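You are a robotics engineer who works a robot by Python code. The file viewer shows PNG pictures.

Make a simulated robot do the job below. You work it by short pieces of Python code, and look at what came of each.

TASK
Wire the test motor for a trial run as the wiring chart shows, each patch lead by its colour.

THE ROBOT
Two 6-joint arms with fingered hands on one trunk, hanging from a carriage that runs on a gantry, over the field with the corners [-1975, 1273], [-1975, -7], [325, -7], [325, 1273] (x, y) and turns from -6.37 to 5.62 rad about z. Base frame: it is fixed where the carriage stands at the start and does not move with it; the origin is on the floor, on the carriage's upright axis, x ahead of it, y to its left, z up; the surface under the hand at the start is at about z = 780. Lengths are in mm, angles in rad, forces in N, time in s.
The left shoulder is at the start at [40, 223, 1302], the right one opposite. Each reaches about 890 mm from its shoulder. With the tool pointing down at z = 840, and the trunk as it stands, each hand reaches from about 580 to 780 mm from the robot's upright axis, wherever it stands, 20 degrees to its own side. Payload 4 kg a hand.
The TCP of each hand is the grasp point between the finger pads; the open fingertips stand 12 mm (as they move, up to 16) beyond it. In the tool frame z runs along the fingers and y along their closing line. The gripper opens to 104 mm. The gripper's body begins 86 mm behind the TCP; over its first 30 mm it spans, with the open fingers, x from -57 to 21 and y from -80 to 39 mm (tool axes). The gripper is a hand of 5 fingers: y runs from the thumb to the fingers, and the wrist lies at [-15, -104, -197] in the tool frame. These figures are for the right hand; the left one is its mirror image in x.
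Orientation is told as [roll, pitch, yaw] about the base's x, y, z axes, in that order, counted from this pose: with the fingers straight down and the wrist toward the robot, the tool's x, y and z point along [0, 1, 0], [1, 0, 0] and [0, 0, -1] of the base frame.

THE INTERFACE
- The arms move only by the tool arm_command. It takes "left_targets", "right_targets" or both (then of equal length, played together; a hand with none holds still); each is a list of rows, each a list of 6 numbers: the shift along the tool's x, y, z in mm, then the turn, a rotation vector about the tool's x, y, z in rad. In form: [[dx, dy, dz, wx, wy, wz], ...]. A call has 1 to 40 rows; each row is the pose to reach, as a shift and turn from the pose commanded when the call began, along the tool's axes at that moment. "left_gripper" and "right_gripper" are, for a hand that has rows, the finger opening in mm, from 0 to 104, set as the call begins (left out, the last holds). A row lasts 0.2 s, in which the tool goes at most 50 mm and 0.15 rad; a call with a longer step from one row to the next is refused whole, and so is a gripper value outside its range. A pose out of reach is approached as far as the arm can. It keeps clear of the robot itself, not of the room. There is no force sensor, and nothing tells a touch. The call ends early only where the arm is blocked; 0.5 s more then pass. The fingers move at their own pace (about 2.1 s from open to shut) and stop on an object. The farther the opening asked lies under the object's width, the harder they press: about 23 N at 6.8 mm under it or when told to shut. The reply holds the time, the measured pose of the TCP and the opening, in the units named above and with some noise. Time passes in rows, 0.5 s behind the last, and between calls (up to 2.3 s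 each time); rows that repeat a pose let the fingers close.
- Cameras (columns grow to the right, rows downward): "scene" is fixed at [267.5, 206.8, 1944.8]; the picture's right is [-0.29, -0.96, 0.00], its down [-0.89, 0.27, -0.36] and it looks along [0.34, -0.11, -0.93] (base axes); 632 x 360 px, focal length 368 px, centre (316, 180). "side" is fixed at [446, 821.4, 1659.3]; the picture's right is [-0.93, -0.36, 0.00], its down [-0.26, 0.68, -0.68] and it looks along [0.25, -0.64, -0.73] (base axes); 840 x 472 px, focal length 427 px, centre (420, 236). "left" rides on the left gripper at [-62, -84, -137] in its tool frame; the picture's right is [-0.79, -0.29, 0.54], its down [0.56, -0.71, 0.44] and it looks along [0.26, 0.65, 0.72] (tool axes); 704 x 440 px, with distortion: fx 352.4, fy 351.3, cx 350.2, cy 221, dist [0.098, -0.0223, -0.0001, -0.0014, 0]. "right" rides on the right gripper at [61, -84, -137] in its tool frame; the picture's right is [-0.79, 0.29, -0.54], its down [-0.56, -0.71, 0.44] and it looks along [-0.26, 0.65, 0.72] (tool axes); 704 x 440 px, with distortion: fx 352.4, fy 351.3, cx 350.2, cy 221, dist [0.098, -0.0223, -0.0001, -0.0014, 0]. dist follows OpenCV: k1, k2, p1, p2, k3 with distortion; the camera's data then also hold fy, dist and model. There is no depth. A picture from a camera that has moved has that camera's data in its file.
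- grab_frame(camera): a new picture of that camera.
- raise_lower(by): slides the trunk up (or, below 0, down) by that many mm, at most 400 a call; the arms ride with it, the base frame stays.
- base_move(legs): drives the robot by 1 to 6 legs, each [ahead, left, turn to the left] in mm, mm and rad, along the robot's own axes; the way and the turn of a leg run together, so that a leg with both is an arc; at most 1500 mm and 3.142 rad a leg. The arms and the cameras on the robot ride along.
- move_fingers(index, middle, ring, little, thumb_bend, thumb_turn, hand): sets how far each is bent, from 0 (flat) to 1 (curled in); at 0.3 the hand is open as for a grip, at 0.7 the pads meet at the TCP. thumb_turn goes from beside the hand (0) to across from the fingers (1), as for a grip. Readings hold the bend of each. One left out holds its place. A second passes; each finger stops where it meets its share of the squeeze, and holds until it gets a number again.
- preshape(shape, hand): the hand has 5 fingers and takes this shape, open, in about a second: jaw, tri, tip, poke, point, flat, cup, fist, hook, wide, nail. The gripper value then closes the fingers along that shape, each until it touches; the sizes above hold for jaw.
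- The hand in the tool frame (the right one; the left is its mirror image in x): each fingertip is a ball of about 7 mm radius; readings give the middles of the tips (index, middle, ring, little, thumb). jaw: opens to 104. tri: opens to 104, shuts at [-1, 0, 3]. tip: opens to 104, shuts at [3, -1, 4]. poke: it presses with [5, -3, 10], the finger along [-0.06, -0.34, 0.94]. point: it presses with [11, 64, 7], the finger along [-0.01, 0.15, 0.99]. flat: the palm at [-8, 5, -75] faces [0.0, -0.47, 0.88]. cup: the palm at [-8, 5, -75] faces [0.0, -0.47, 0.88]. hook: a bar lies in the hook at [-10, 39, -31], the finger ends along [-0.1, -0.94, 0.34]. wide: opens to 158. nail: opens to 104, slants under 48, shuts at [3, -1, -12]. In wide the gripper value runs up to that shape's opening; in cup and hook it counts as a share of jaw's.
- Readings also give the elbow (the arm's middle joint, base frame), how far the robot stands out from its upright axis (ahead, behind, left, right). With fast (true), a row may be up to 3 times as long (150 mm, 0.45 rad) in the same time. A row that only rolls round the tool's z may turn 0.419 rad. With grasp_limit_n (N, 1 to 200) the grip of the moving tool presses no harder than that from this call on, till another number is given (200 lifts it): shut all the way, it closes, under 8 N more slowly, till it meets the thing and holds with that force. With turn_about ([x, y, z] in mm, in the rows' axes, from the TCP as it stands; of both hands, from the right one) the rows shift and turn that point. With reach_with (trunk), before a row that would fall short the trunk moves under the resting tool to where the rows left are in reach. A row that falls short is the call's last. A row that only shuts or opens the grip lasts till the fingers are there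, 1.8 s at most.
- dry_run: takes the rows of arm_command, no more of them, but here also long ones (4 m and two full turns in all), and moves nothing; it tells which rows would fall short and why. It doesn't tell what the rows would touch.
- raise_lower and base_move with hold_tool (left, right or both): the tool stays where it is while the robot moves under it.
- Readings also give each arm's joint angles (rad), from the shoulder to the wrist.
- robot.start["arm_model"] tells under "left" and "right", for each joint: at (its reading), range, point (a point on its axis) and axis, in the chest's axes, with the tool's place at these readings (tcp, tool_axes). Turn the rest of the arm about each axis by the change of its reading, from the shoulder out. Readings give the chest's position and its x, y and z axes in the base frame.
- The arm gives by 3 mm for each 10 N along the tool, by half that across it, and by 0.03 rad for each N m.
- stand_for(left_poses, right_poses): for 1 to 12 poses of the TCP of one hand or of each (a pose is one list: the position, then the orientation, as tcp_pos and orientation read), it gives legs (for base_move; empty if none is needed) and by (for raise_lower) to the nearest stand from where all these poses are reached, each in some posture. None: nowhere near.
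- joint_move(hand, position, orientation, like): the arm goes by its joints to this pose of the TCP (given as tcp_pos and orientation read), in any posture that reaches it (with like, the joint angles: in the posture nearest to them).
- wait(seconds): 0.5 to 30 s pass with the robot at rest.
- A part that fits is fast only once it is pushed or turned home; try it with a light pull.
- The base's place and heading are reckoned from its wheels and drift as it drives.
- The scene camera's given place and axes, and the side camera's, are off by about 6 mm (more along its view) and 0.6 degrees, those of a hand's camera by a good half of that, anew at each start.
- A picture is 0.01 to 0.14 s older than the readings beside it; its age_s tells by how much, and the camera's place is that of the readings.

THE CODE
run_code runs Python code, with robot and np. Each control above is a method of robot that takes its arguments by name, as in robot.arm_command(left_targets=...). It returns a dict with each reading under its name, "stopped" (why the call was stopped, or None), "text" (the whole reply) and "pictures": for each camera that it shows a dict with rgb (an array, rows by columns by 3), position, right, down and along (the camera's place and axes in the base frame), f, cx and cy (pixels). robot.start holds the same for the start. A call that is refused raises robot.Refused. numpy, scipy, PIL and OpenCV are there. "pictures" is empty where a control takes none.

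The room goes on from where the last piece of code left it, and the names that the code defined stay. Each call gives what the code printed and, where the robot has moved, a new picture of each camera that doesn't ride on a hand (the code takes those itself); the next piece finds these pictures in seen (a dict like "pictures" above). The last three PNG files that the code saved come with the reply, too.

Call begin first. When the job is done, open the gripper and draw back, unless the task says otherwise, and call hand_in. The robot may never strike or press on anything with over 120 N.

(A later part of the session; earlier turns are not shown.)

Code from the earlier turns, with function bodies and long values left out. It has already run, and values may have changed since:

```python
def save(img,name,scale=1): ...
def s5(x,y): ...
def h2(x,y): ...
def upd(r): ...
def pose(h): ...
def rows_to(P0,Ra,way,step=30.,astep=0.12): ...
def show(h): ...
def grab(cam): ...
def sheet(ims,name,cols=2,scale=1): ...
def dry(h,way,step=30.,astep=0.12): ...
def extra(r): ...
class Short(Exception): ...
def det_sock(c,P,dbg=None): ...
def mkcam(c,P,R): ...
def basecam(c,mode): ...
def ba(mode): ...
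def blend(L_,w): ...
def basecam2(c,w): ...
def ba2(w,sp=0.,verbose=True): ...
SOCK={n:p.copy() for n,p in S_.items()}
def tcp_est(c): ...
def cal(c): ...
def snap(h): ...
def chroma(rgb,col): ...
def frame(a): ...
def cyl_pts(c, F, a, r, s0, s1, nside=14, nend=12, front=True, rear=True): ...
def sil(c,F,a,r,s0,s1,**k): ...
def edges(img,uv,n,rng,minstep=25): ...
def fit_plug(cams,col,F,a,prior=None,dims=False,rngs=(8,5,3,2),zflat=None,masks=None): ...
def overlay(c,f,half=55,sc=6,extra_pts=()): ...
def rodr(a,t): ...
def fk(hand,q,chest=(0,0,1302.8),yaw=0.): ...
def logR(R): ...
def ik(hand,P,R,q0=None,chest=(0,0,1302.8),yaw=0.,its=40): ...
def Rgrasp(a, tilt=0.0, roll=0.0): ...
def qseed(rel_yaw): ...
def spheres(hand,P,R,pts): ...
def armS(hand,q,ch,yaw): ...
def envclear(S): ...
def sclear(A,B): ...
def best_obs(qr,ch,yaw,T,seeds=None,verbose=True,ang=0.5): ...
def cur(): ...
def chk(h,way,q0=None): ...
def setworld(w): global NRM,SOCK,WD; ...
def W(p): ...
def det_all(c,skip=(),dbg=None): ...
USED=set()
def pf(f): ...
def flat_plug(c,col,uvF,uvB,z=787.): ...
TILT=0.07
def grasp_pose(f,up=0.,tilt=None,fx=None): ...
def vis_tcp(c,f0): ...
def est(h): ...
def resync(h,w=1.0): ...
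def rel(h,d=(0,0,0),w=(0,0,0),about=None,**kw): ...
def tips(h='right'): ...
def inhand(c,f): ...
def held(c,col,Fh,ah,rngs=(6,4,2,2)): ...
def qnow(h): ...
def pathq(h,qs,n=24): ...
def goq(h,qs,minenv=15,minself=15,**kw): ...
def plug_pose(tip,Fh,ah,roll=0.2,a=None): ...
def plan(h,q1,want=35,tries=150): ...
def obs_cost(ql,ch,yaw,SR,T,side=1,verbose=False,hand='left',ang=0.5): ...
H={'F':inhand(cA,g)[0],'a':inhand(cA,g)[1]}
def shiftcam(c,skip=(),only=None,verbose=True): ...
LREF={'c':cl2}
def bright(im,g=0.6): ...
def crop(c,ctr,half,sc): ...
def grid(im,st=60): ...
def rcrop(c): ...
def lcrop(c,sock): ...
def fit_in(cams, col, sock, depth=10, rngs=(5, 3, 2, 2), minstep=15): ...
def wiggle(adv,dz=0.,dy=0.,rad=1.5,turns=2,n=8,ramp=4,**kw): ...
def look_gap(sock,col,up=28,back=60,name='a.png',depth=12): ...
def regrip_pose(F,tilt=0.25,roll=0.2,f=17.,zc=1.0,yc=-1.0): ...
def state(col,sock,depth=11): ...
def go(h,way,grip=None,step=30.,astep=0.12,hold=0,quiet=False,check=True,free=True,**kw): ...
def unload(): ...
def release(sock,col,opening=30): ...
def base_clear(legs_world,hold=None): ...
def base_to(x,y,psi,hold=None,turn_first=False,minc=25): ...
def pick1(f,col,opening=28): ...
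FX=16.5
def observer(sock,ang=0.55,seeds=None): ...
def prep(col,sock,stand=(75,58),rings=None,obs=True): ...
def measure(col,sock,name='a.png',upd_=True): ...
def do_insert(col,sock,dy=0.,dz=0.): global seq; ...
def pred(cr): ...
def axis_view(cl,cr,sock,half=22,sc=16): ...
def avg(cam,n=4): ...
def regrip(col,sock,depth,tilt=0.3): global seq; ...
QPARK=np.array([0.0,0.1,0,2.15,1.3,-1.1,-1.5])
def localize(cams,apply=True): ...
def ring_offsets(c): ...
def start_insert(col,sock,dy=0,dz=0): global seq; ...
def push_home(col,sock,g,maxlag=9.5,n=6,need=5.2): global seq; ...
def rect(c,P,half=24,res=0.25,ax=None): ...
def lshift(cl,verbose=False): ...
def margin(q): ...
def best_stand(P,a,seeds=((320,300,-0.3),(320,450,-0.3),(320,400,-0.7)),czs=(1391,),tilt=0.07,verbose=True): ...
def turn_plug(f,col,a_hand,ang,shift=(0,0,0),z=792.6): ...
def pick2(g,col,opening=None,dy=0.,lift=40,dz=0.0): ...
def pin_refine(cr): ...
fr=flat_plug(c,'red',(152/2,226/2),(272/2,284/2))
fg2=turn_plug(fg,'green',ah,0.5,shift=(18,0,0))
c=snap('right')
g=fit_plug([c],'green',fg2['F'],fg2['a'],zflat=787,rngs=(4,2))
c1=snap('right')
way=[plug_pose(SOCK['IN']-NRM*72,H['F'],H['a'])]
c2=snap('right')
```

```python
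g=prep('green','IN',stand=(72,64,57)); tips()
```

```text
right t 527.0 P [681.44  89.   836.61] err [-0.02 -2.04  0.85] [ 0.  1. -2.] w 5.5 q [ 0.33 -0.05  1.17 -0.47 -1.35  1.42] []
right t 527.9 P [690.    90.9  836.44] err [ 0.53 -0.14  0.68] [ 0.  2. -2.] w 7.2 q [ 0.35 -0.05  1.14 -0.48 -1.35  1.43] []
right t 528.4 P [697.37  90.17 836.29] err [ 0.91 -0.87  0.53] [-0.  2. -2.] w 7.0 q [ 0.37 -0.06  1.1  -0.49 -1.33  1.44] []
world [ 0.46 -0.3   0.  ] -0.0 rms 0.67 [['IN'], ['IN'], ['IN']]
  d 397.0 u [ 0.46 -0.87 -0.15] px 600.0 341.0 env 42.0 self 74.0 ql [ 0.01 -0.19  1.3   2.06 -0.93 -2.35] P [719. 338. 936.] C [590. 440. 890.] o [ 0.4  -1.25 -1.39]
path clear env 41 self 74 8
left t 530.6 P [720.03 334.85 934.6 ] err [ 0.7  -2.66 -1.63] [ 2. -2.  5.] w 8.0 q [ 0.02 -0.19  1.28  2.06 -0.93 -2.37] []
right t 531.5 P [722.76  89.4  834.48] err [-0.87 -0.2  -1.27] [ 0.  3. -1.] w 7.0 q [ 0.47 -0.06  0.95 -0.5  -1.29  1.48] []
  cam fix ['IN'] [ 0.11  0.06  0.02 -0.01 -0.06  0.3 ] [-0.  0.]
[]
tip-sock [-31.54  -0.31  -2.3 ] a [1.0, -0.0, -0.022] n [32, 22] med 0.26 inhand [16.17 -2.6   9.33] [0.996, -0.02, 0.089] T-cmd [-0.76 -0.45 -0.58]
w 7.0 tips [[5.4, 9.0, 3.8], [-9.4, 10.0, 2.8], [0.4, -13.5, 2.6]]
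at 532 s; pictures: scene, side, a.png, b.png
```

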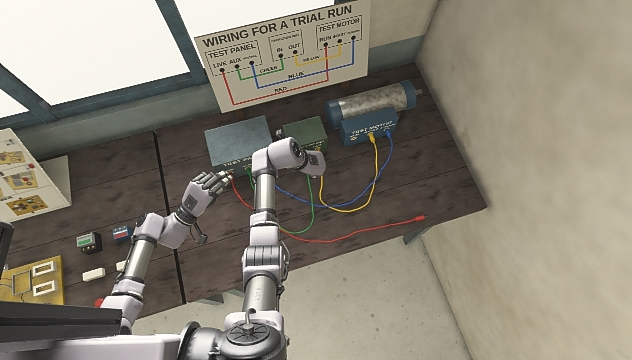

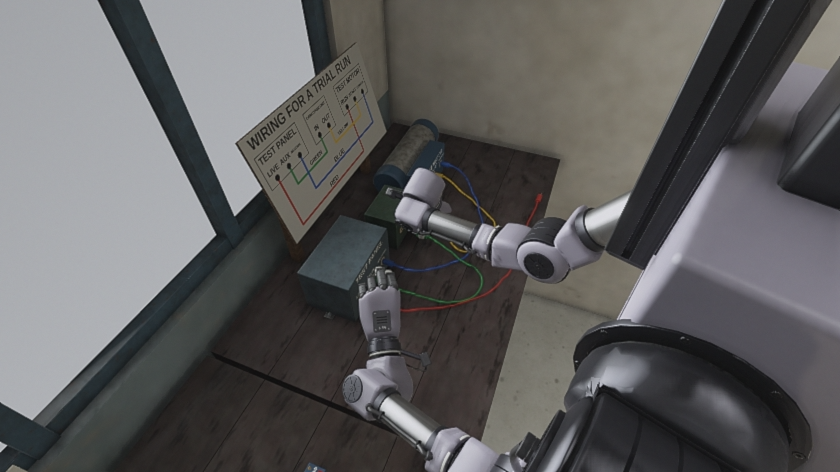

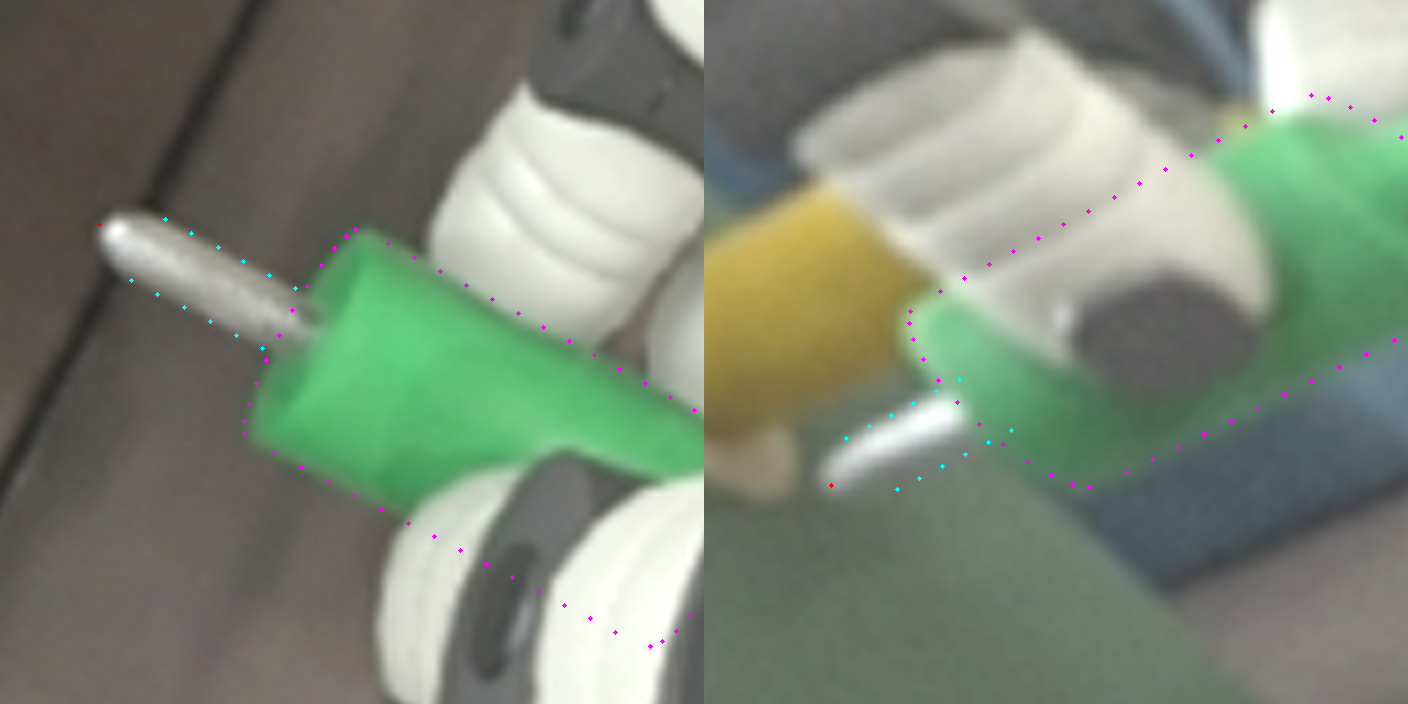

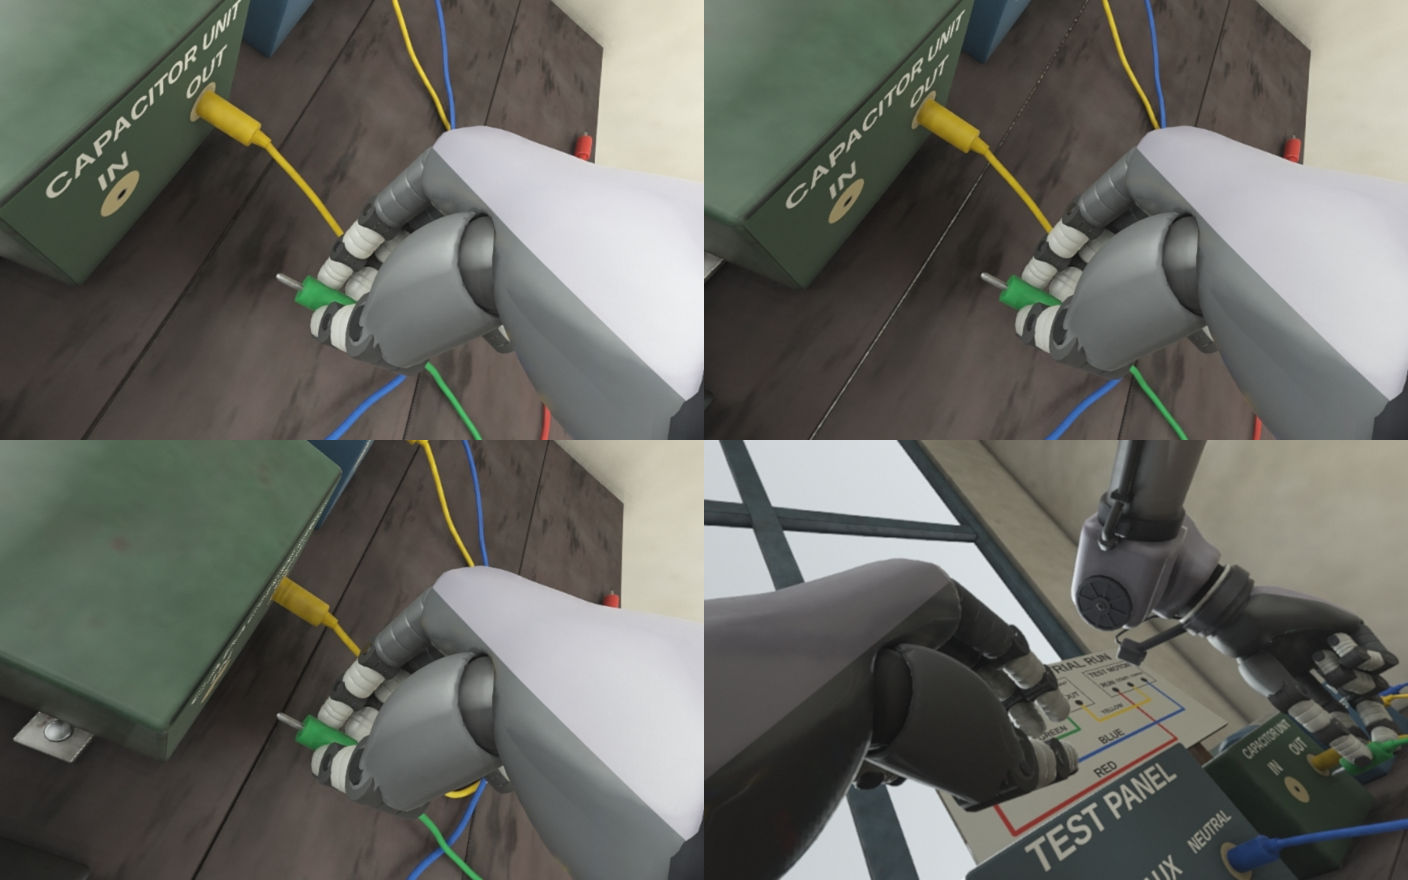

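```python
H['a']=np.array([0.998,-0.02,0.06]); H['F']=np.array([16.2,-2.6,9.2])
go('right',plug_pose(SOCK['IN']-NRM*16,H['F'],H['a']),step=8,hold=1)
g,cr,cl=measure('green','IN','a.png',upd_=False)
cl=lshift(avg('left')); save(axis_view(cl,cr,'IN',half=34,sc=10),'b.png')
```

```text
right t 532.4 P [736.25  88.17 835.69] err [-2.04 -1.19 -1.23] [-1. -7.  4.] w 6.7 q [ 0.52 -0.07  0.87 -0.5  -1.26  1.49] []
tip-sock [-17.82   0.99   6.06] a [0.986, 0.06, 0.156] n [27, 12] med 0.33 inhand [16.49 -4.61  4.8 ] [0.992, -0.104, -0.075] T-cmd [-1.27 -0.77 -0.72]
pred tip [-17.64  -0.89  -0.74]
at 532 s; pictures: scene, side, a.png, b.png
```

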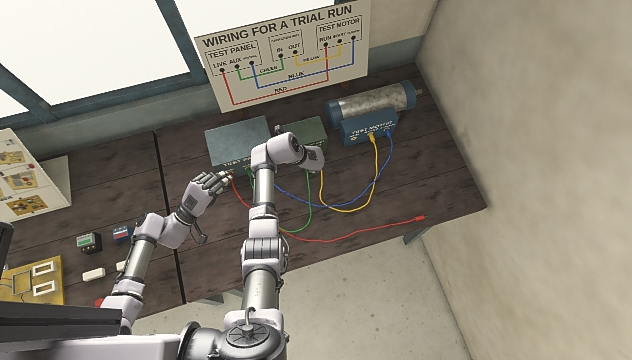

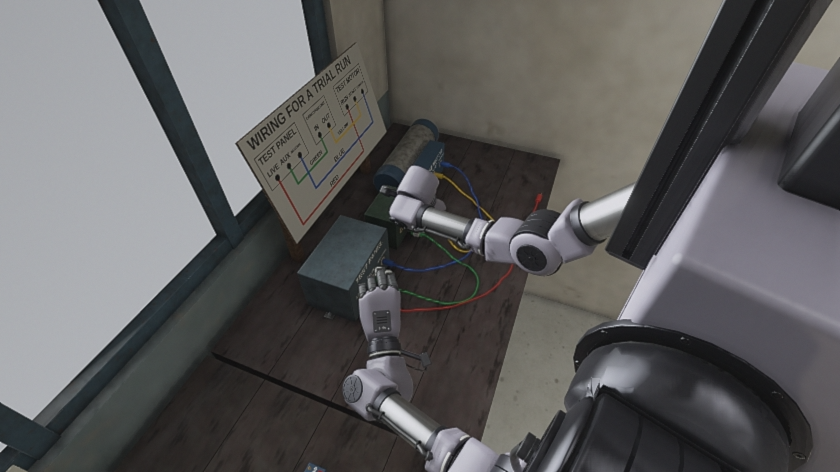

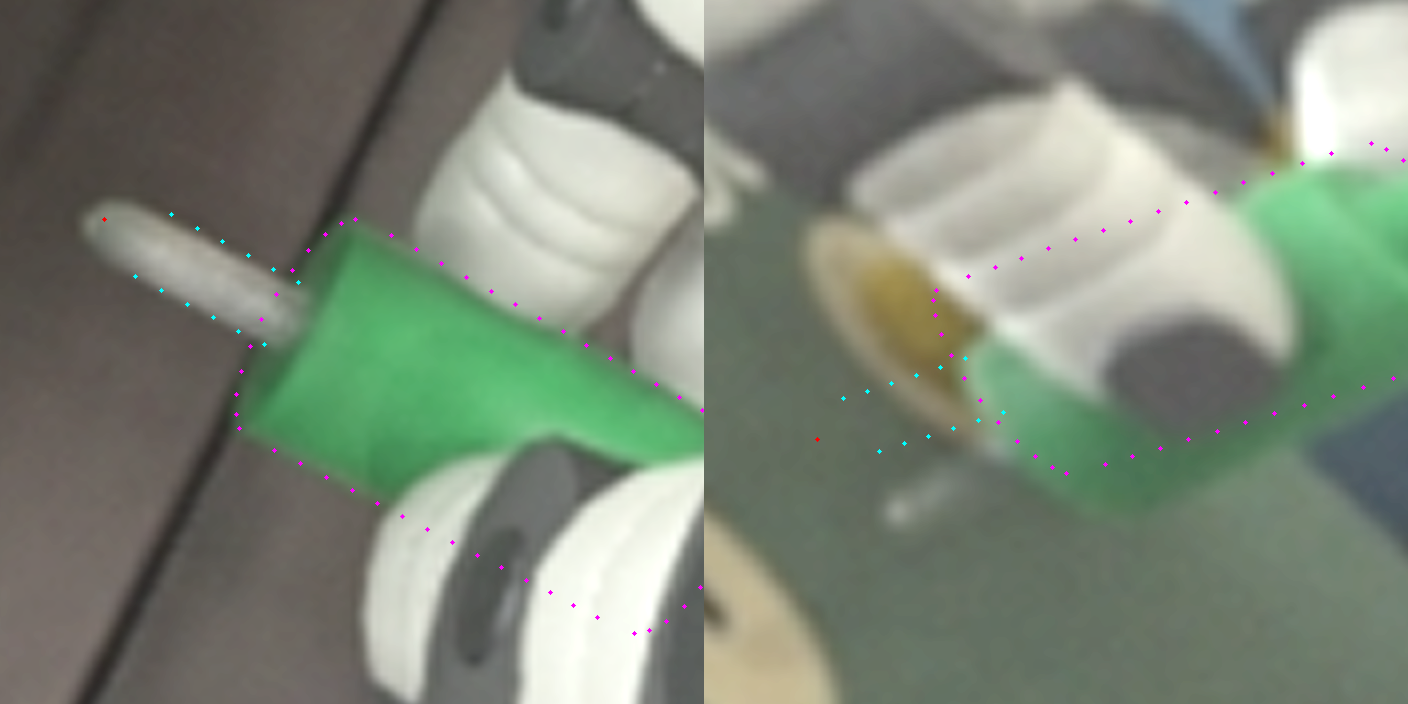

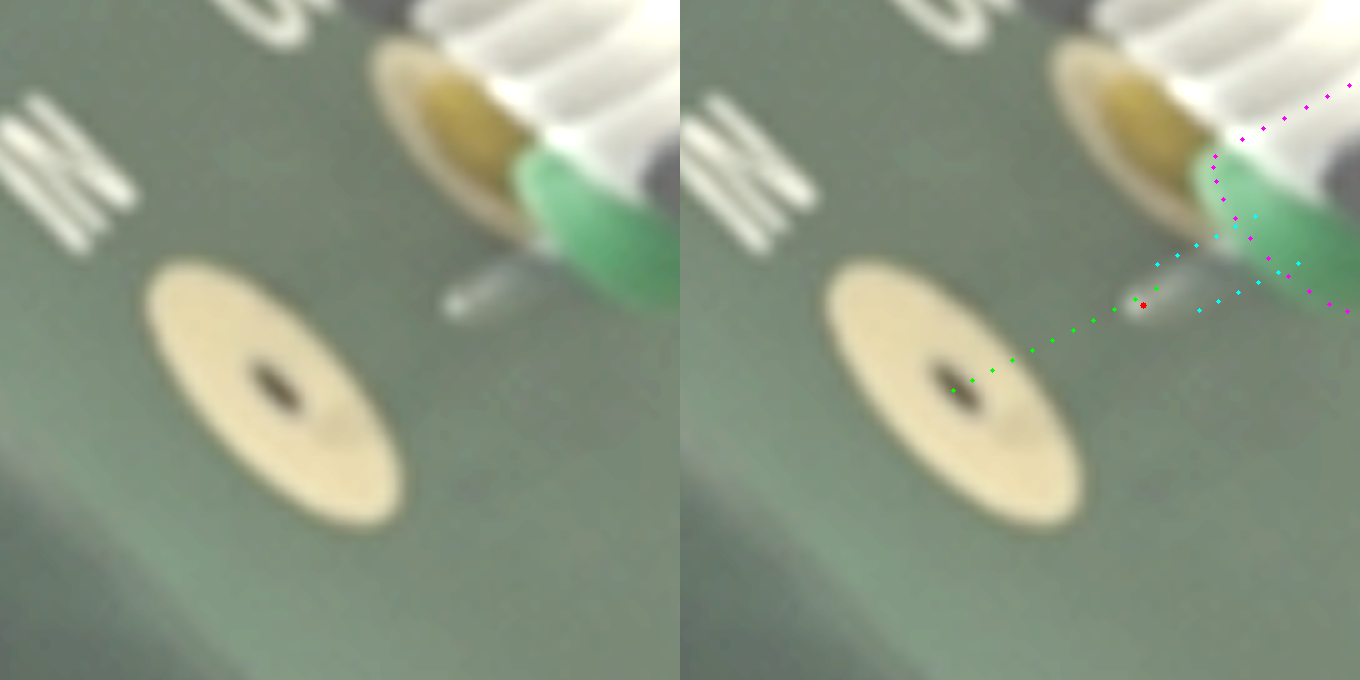

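```python
H['F']=H['F']+np.array([0.7,0,-0.2])
pin_refine(snap('right')); LREF['c']=cl; LREF['rings']=['none']; tips()
start_insert('green','IN',dy=0.3,dz=0.2)
```

```text
pin dy -0.1 sides -0.52 -0.14
  pin dy -0.0 sides -0.33 -0.31
{'F': array([16.9 , -2.66,  9.  ]), 'a': array([ 1.  , -0.03,  0.06])}
w 6.7 tips [[6.0, 8.9, 5.1], [-9.7, 11.5, 3.3], [0.4, -13.5, 2.6]]
right t 533.2 P [750.72  90.07 835.56] err [ 1.13  0.31 -1.33] [ 2. -1.  0.] w 6.7 q [ 0.58 -0.07  0.77 -0.51 -1.24  1.52] []
pred tip [-2.78  1.02 -1.16]
at 533 s; pictures: scene, side, a.png, b.png
```

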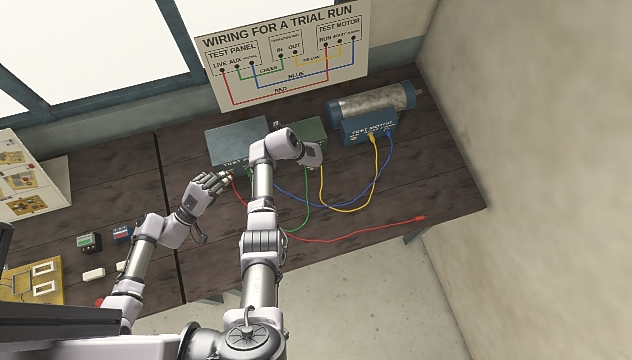

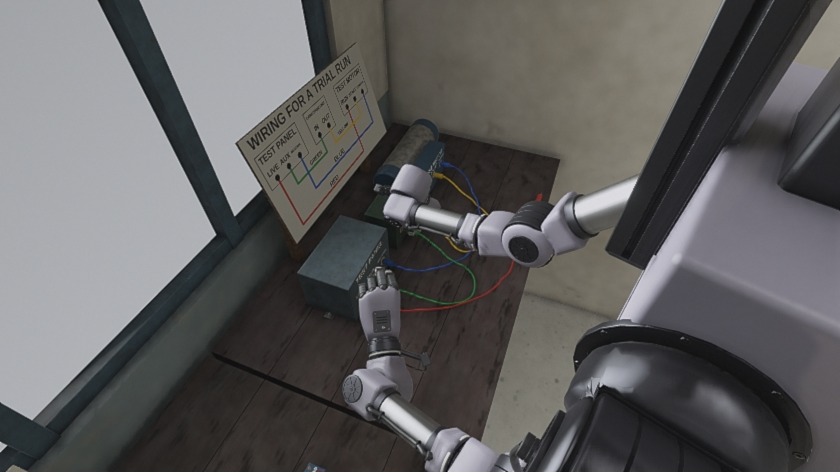

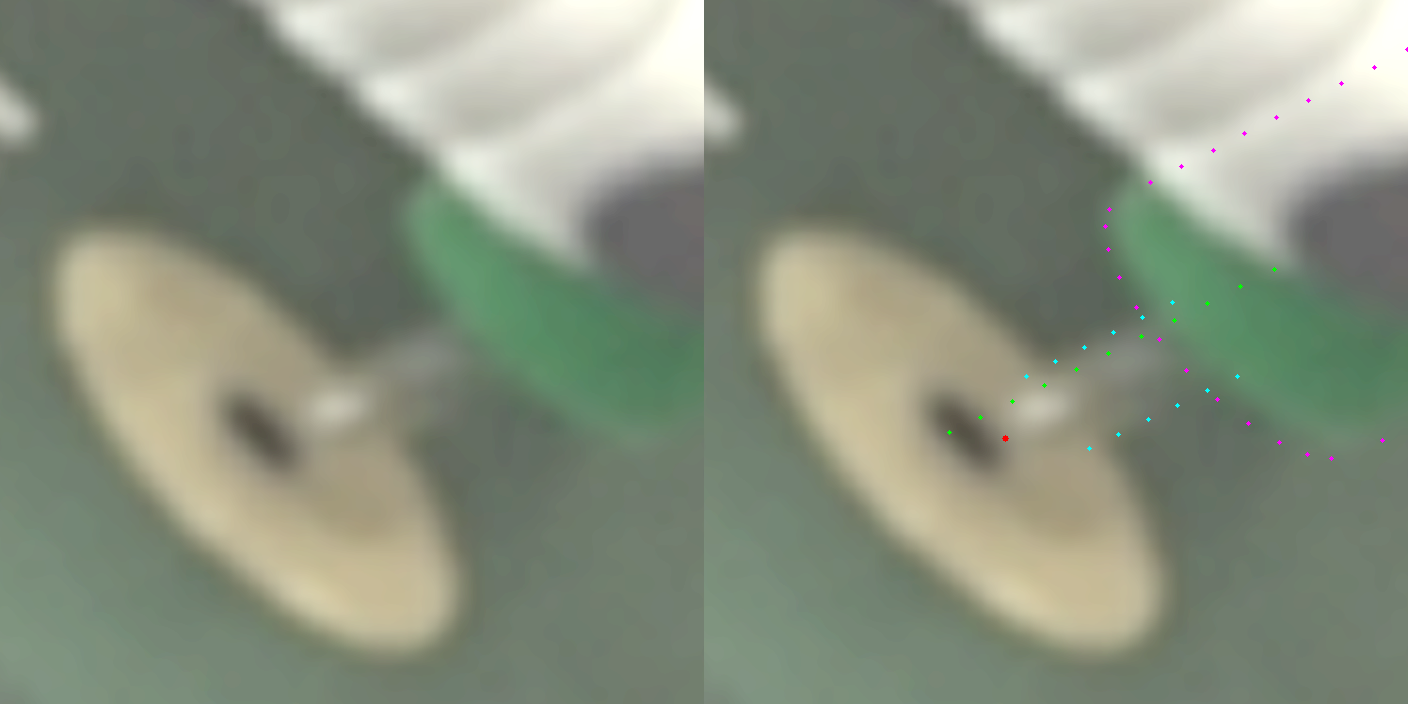

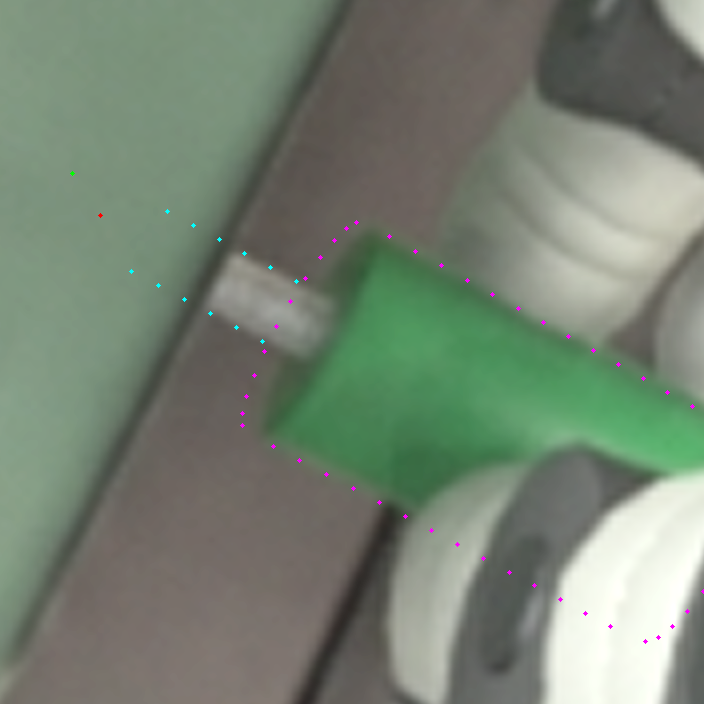

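```python
H['F']=H['F']-np.array([0.5,0,0])
g=do_insert('green','IN',dy=-0.2,dz=0.7)
```

```text
right t 535.1 P [758.17  89.21 837.72] err [-1.92 -0.03 -0.7 ] [ 2. -1.  0.] w 6.7 q [ 0.61 -0.07  0.71 -0.52 -1.22  1.53] []
  depth 4.39 a [0.999, 0.011, -0.047] n [18, 14] med 0.24
(array([16.64, -2.43,  9.36]), array([ 0.99, -0.03,  0.11]))
right t 537.2 P [762.9   89.7  838.32] err [-2.19  0.46 -1.1 ] [ 3.  3. -1.] w 6.6 q [ 0.64 -0.07  0.67 -0.52 -1.21  1.54] []
  depth 8.81 a [0.998, 0.002, -0.07] n [13, 15] med 0.17
(array([16.14, -2.09,  9.74]), array([ 0.99, -0.02,  0.13]))
w 6.6 tips [[6.0, 8.9, 5.1], [-9.7, 10.3, 4.3], [-1.6, -13.0, 3.4]]
at 537 s; pictures: scene, side, b.png
```

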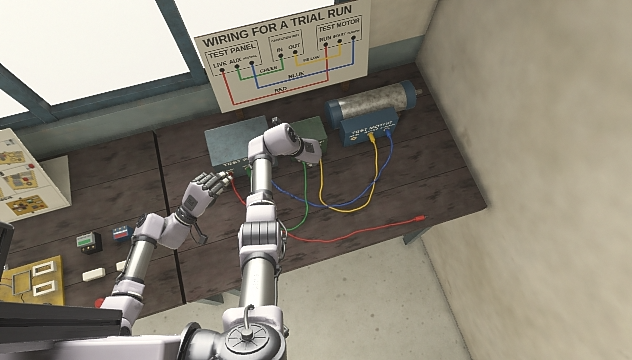

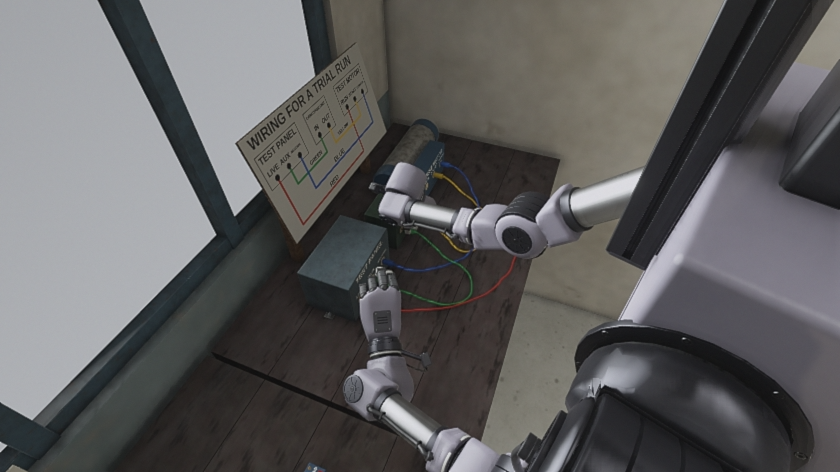

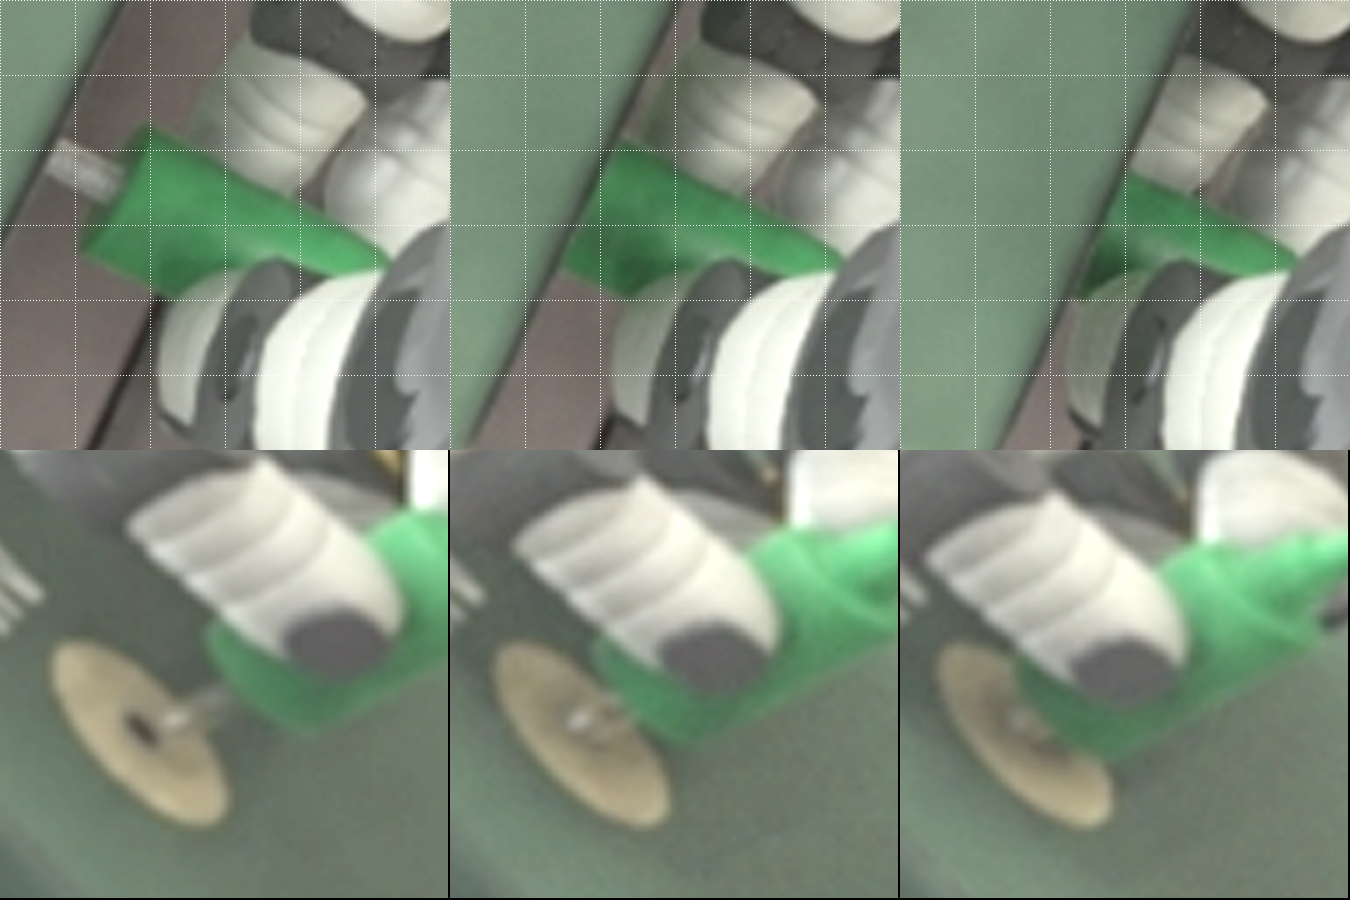

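```python
rel('right',NRM*1.5+np.array([0,0,-0.5]),hold=1,free=False)
g=regrip('green','IN',9.0)
```

```text
right t 537.7 P [764.16  90.15 837.4 ] err [-2.43  0.91 -1.52] [ 1.  5. -2.] w 7.0 q [ 0.65 -0.07  0.65 -0.52 -1.2   1.55] []
right t 538.8 P [763.44  90.75 837.62] err [-0.92  0.67  0.11] [ 1.  2. -1.] w 7.3 q [ 0.64 -0.08  0.66 -0.52 -1.21  1.55] []
right t 540.5 P [764.25  90.36 837.77] err [-0.1   0.28  0.25] [ 3. -1.  1.] w 30.5 q [ 0.64 -0.08  0.66 -0.52 -1.2   1.55] []
right t 542.2 P [757.49  91.66 853.37] err [-0.59  0.07 -0.85] [-1. -0.  3.] w 30.4 q [ 0.42 -0.07  1.05 -0.48 -1.14  1.56] []
  depth 7.43 a [0.999, -0.036, -0.012] n [47, 31] med 0.32
right t 543.4 P [761.08  91.75 831.4 ] err [ 0.56  0.15 -0.81] [-1. -0.  3.] w 30.4 q [ 0.44 -0.07  0.94 -0.5  -1.06  1.61] []
  depth 7.98 a [1.0, -0.012, -0.009] n [47, 13] med 0.14
(array([15.81, -0.95,  7.65]), array([0.95, 0.02, 0.3 ]))
at 544 s; pictures: scene, side, b.png
```

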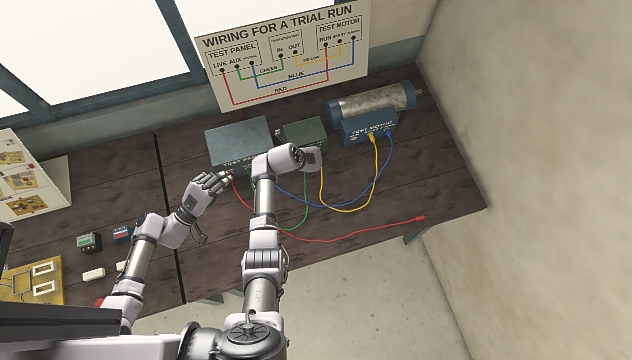

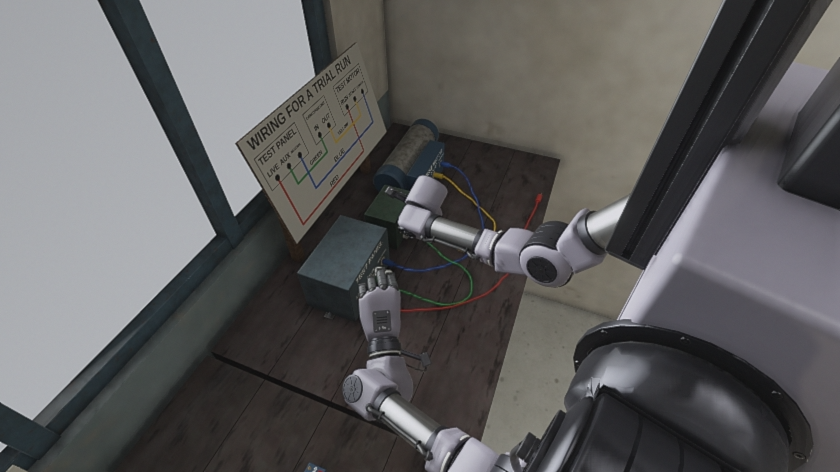

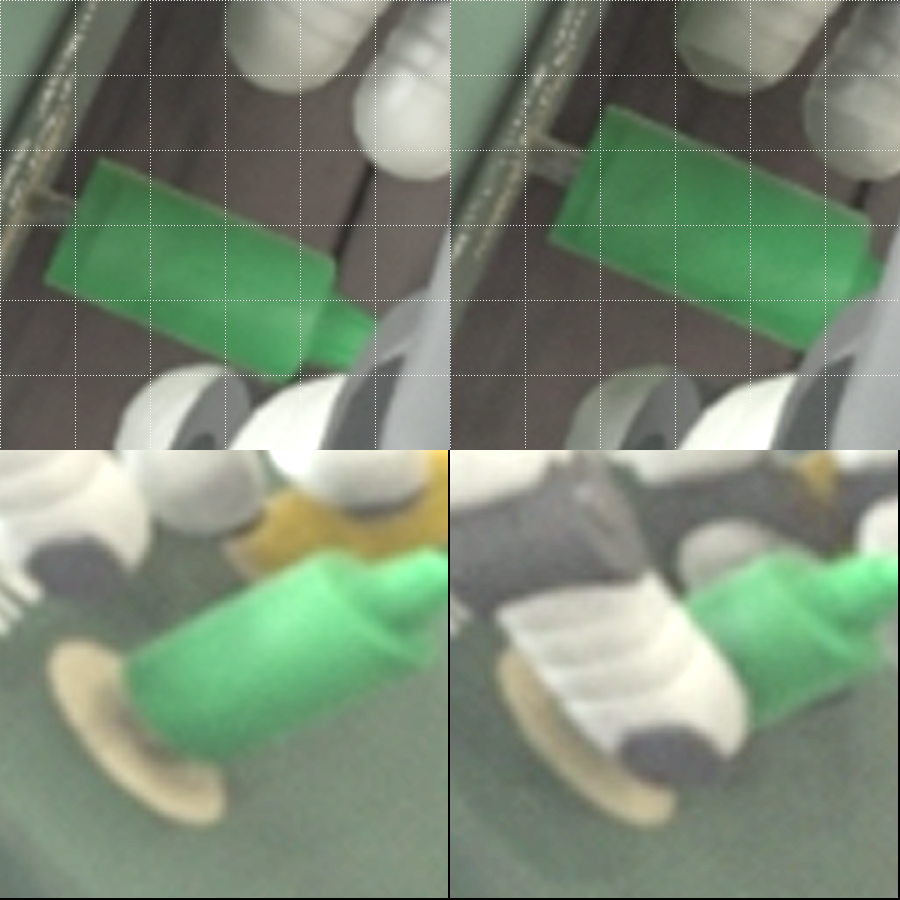

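```python
g=push_home('green','IN',g)
```

```text
right t 545.9 P [760.84  91.87 831.12] err [ 0.14  0.23 -0.81] [-2.  1.  2.] w 7.8 q [ 0.44 -0.07  0.94 -0.5  -1.06  1.61] []
w 7.8 tips [[5.9, 10.5, 3.4], [-10.2, 9.3, 2.8], [0.0, -11.9, 2.6]]
  depth 7.75 a [0.999, -0.002, -0.044] n [35, 11] med 0.24
right t 547.2 P [761.32  91.82 831.63] err [-2.38  0.18 -0.7 ] [-1.  1.  2.] w 7.7 q [ 0.45 -0.07  0.94 -0.5  -1.06  1.61] []
  depth 7.8 a [0.998, 0.002, -0.061] n [34, 10] med 0.19
  lag 2.4 adv 0.4
right t 548.5 P [762.81  91.33 831.77] err [-3.89 -0.31 -0.96] [-1.  5.  2.] w 7.7 q [ 0.46 -0.07  0.92 -0.5  -1.06  1.61] []
  depth 8.22 a [0.999, 0.031, 0.015] n [35, 3] med 0.21
  lag 3.9 adv 1.2
right t 550.0 P [763.55  92.41 831.55] err [-6.16  0.77 -2.58] [-1.  7.  1.] w 7.7 q [ 0.46 -0.07  0.92 -0.5  -1.06  1.61] []
  depth 8.82 a [0.996, -0.039, -0.079] n [30, 12] med 0.56
  lag 6.2 adv 2.4
right t 551.3 P [764.19  91.38 831.75] err [-8.51 -0.26 -2.78] [-1.  9.  1.] w 7.4 q [ 0.47 -0.07  0.9  -0.5  -1.06  1.61] []
  depth 9.23 a [0.996, -0.011, -0.084] n [32, 8] med 0.24
  lag 8.5 adv 3.1
right t 552.6 P [768.22  92.14 831.6 ] err [-7.49  0.5  -3.33] [-1. 12.  3.] w 7.4 q [ 0.48 -0.07  0.88 -0.51 -1.05  1.62] []
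  depth 12.02 a [0.996, -0.016, -0.093] n [26, 10] med 0.24
  lag 7.5 adv 6.7
w 7.4 tips [[6.3, 9.2, 4.3], [-10.2, 9.3, 2.8], [0.5, -11.7, 1.9]]
at 553 s; pictures: scene, side, c.png
```

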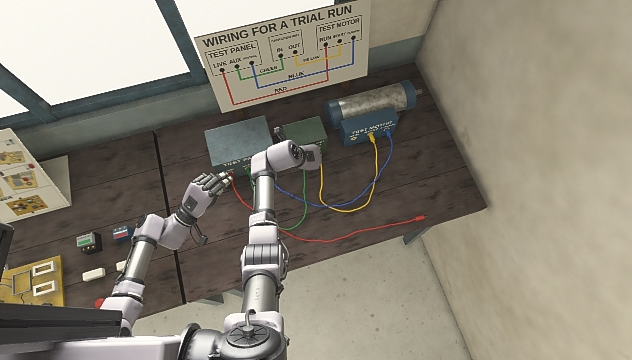

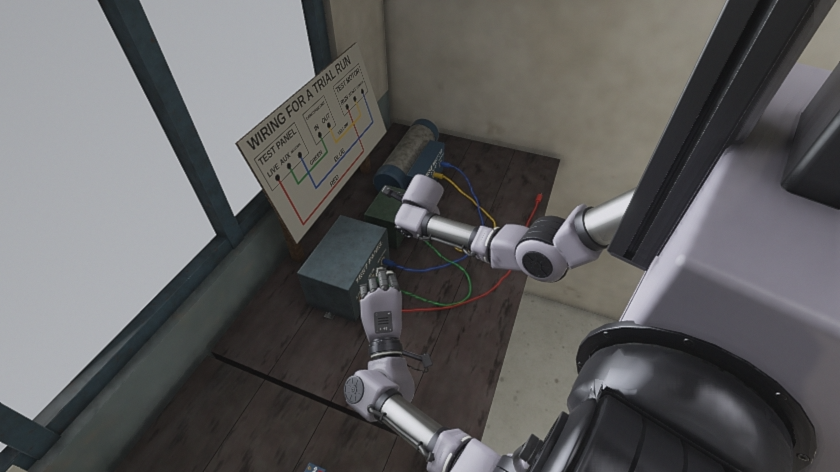

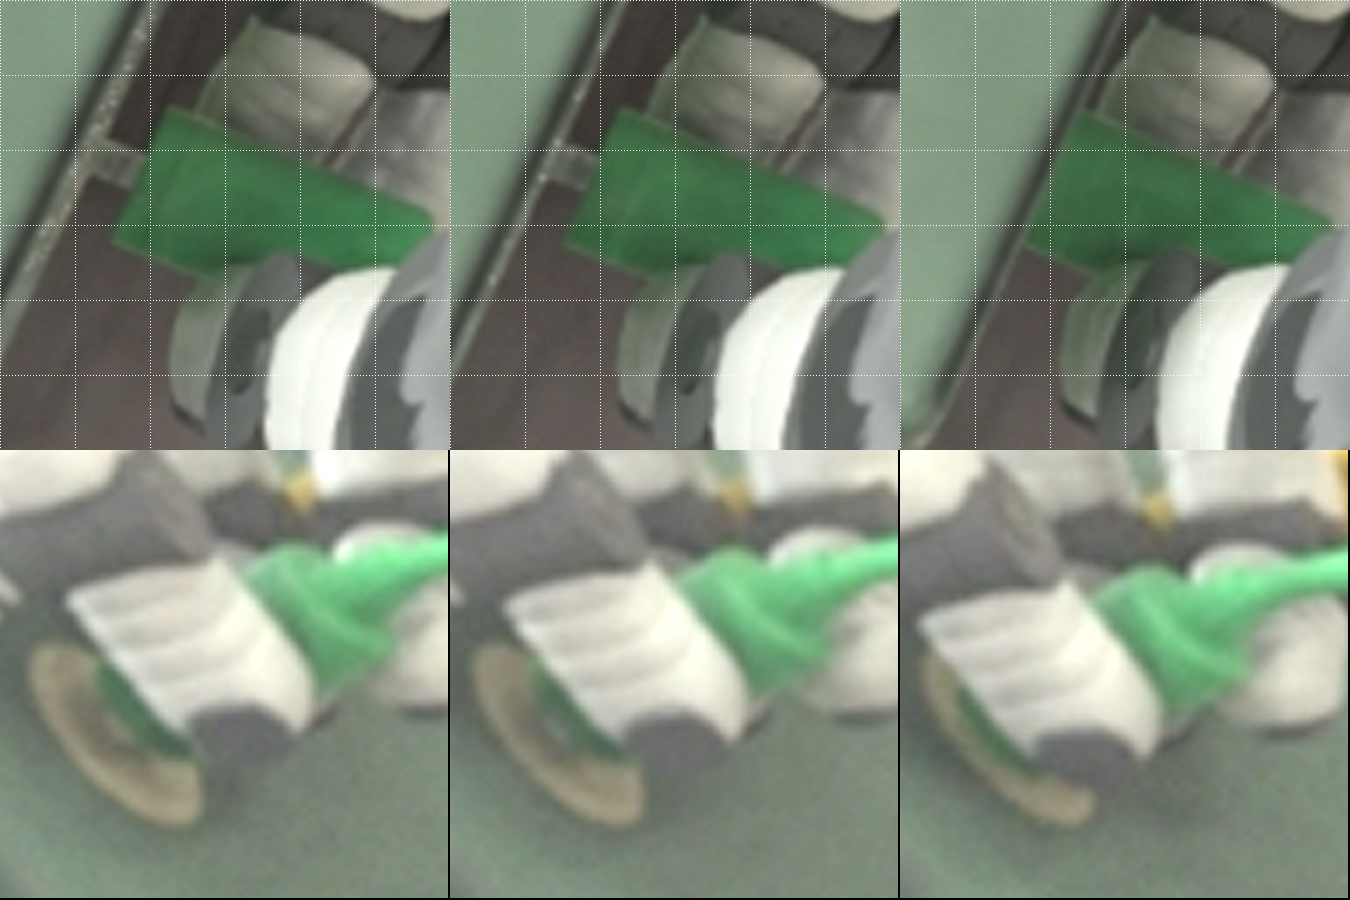

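```python
rel('right',NRM*1.2+np.array([0,0,-0.5]),step=1,hold=2,free=False)
g=release('IN','green')
```

```text
right t 553.5 P [768.71  92.13 831.34] err [-8.19  0.49 -3.09] [-0. 13.  2.] w 7.3 q [ 0.49 -0.07  0.87 -0.51 -1.05  1.62] []
right t 554.8 P [767.94  92.12 830.53] err [-1.42  0.03 -1.05] [-2.  3.  4.] w 7.3 q [ 0.47 -0.07  0.9  -0.51 -1.04  1.62] []
right t 556.6 P [769.73  93.09 831.22] err [ 0.36  1.01 -0.36] [-2.  1.  3.] w 33.0 q [ 0.47 -0.07  0.89 -0.51 -1.04  1.62] []
right t 557.8 P [758.39  92.2  858.36] err [-1.15 -0.39 -1.04] [-0.  1.  1.] w 33.0 q [ 0.42 -0.07  1.07 -0.48 -1.15  1.55] []
right t 558.9 P [730.01  90.17 859.91] err [-0.06  0.97 -1.41] [-1. -0.  2.] w 33.0 q [ 0.47 -0.07  1.03 -0.49 -1.35  1.42] []
cam [ -3.71  51.38 189.1 ]
  depth 12.51 a [0.997, -0.072, -0.034] n [45, 38] med 0.4
F [783.72  94.53 829.23] a [0.999, -0.009, -0.031] n [41, 13] med 0.17 rb 7.0
front-socket [-1.34  1.32 -0.09]
at 559 s; pictures: scene, side, a.png
```

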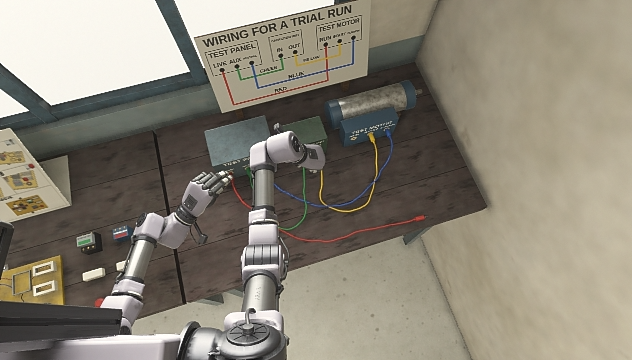

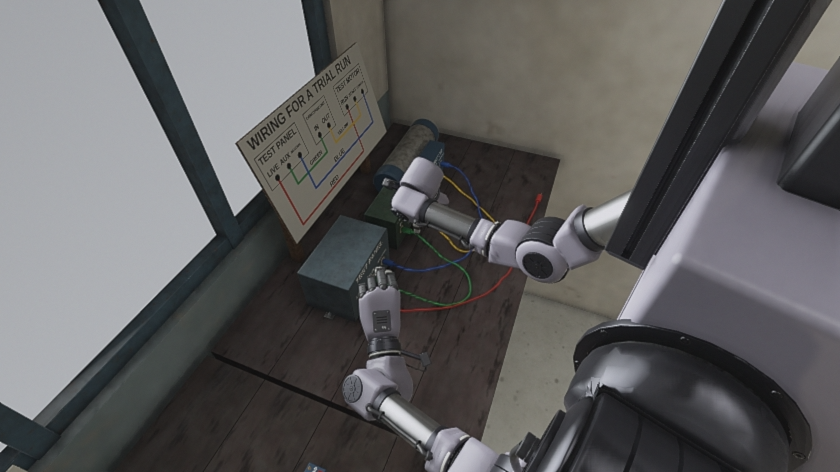

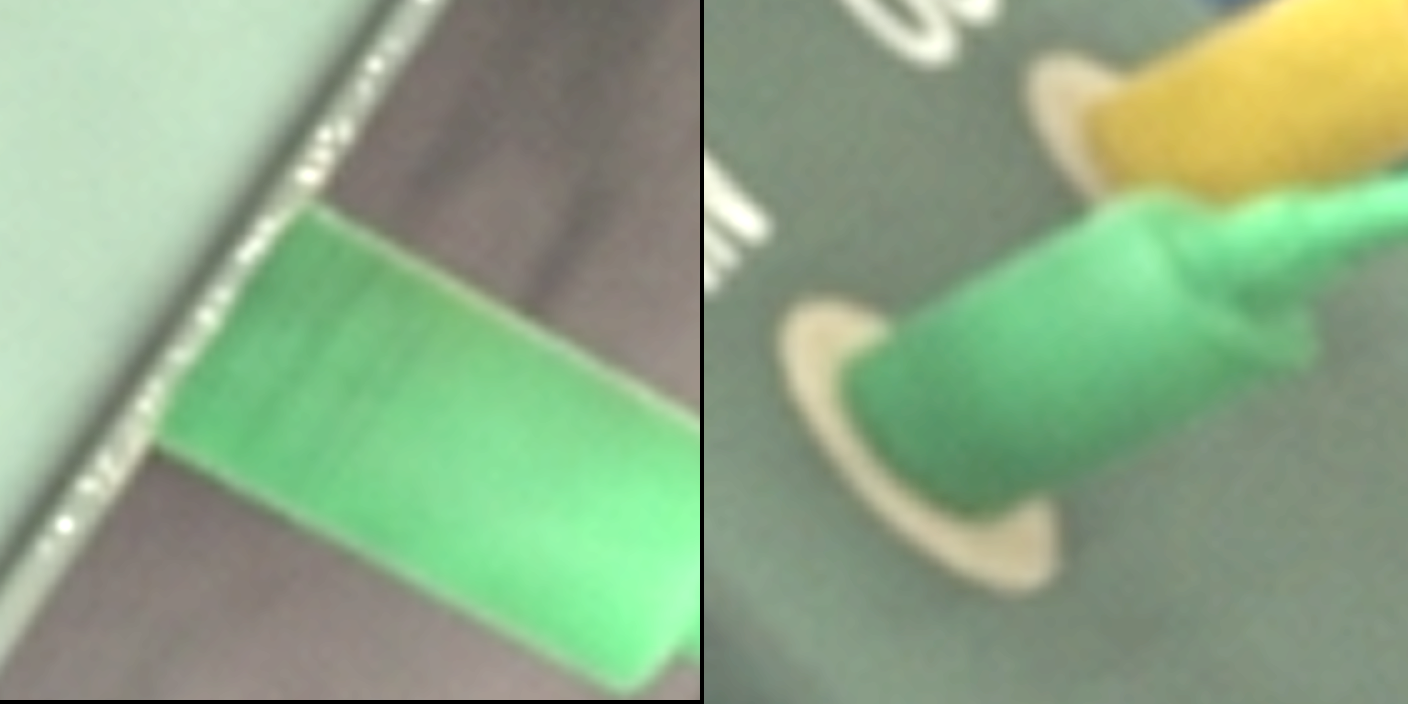

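```python
USED.add('IN')
goq('left',plan('left',QPARK,tries=60))
go('right',[((690,85,905),Rgrasp((1,0,0),TILT,0.2)),((630,20,915),Rgrasp((1,-0.3,0),TILT,0.2)),((600,-90,910),Rgrasp((1,-0.5,0),TILT,0.2))],hold=1)
ctr=fr['F']-fr['a']*16.5
best_stand(np.r_[ctr[:2],791.5],fr['a'],seeds=((320,430,-0.43),(320,380,-0.25)))
```

```text
path clear env 39 self 87 8
left t 561.1 P [ 755.51  478.78 1097.1 ] err [-1.44  2.68  1.18] [ 1. -0.  1.] w 8.0 q [-0.01  0.11  2.16  1.31 -1.09 -1.5 ] []
right t 563.4 P [601.89 -87.76 911.26] err [1.89 2.24 1.26] [-2.  1. -0.] w 33.0 q [ 0.38  0.34  1.25 -0.13 -1.62  1.65] []
   0.15 [ 320.  396. 1391.] -0.57 [ 0.64  0.12  0.45 -0.3  -1.61  2.63] 0.0
   0.23 [ 320.  494. 1391.] -0.09 [ 0.29  0.66  0.53  0.32 -1.54  2.61] 0.0
at 563 s; pictures: scene, side
```

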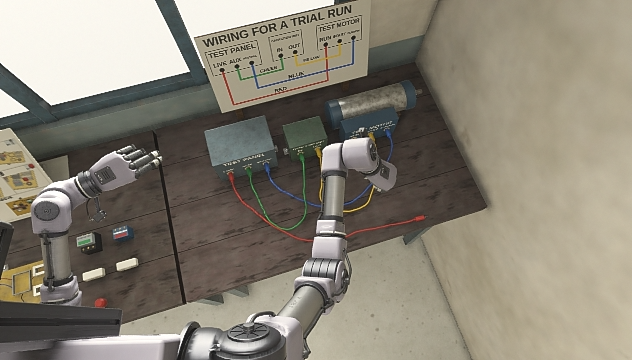

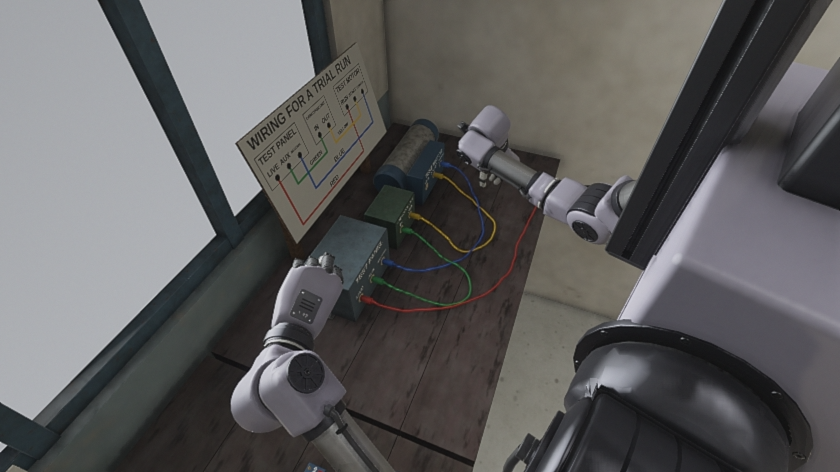

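```python
base_to(320,440,-0.32,hold='right')
way=[((530,-170,880),Rgrasp((0.5,-0.85,0),TILT,0.2)),((475,-195,838),Rgrasp((0.0,-1,0),TILT,0.15))]
chk('right',way+[grasp_pose(fr,35),grasp_pose(fr,0)])
```

```text
base clearance {'left': np.float64(66.47504814893063), 'right': np.float64(153.99704862591977)}
base (array([ 321.3,  440.8, 1391.3]), np.float64(-0.3225727665951448)) []
  q [ 0.11  0.43  1.49  0.03 -1.84  2.22] e 0.0 elb [ 305.   60. 1084.] wr [ 570. -113. 1093.] env 84.0 (np.int64(0), np.int64(7))
  q [ 0.16  0.49  1.25  0.2  -1.86  2.67] e 0.0 elb [ 311.   39. 1096.] wr [ 549. -166. 1047.] env 43.0 (np.int64(0), np.int64(7))
  q [ 0.34  0.44  0.9   0.05 -1.83  2.63] e 0.0 elb [ 368.   34. 1109.] wr [ 572. -192. 1022.] env 33.0 (np.int64(0), np.int64(7))
  q [ 0.43  0.41  0.66  0.   -1.67  2.62] e 0.0 elb [ 396.   37. 1116.] wr [ 572. -192.  987.] env -2.0 (np.int64(0), np.int64(7))
at 567 s; pictures: scene, side
```

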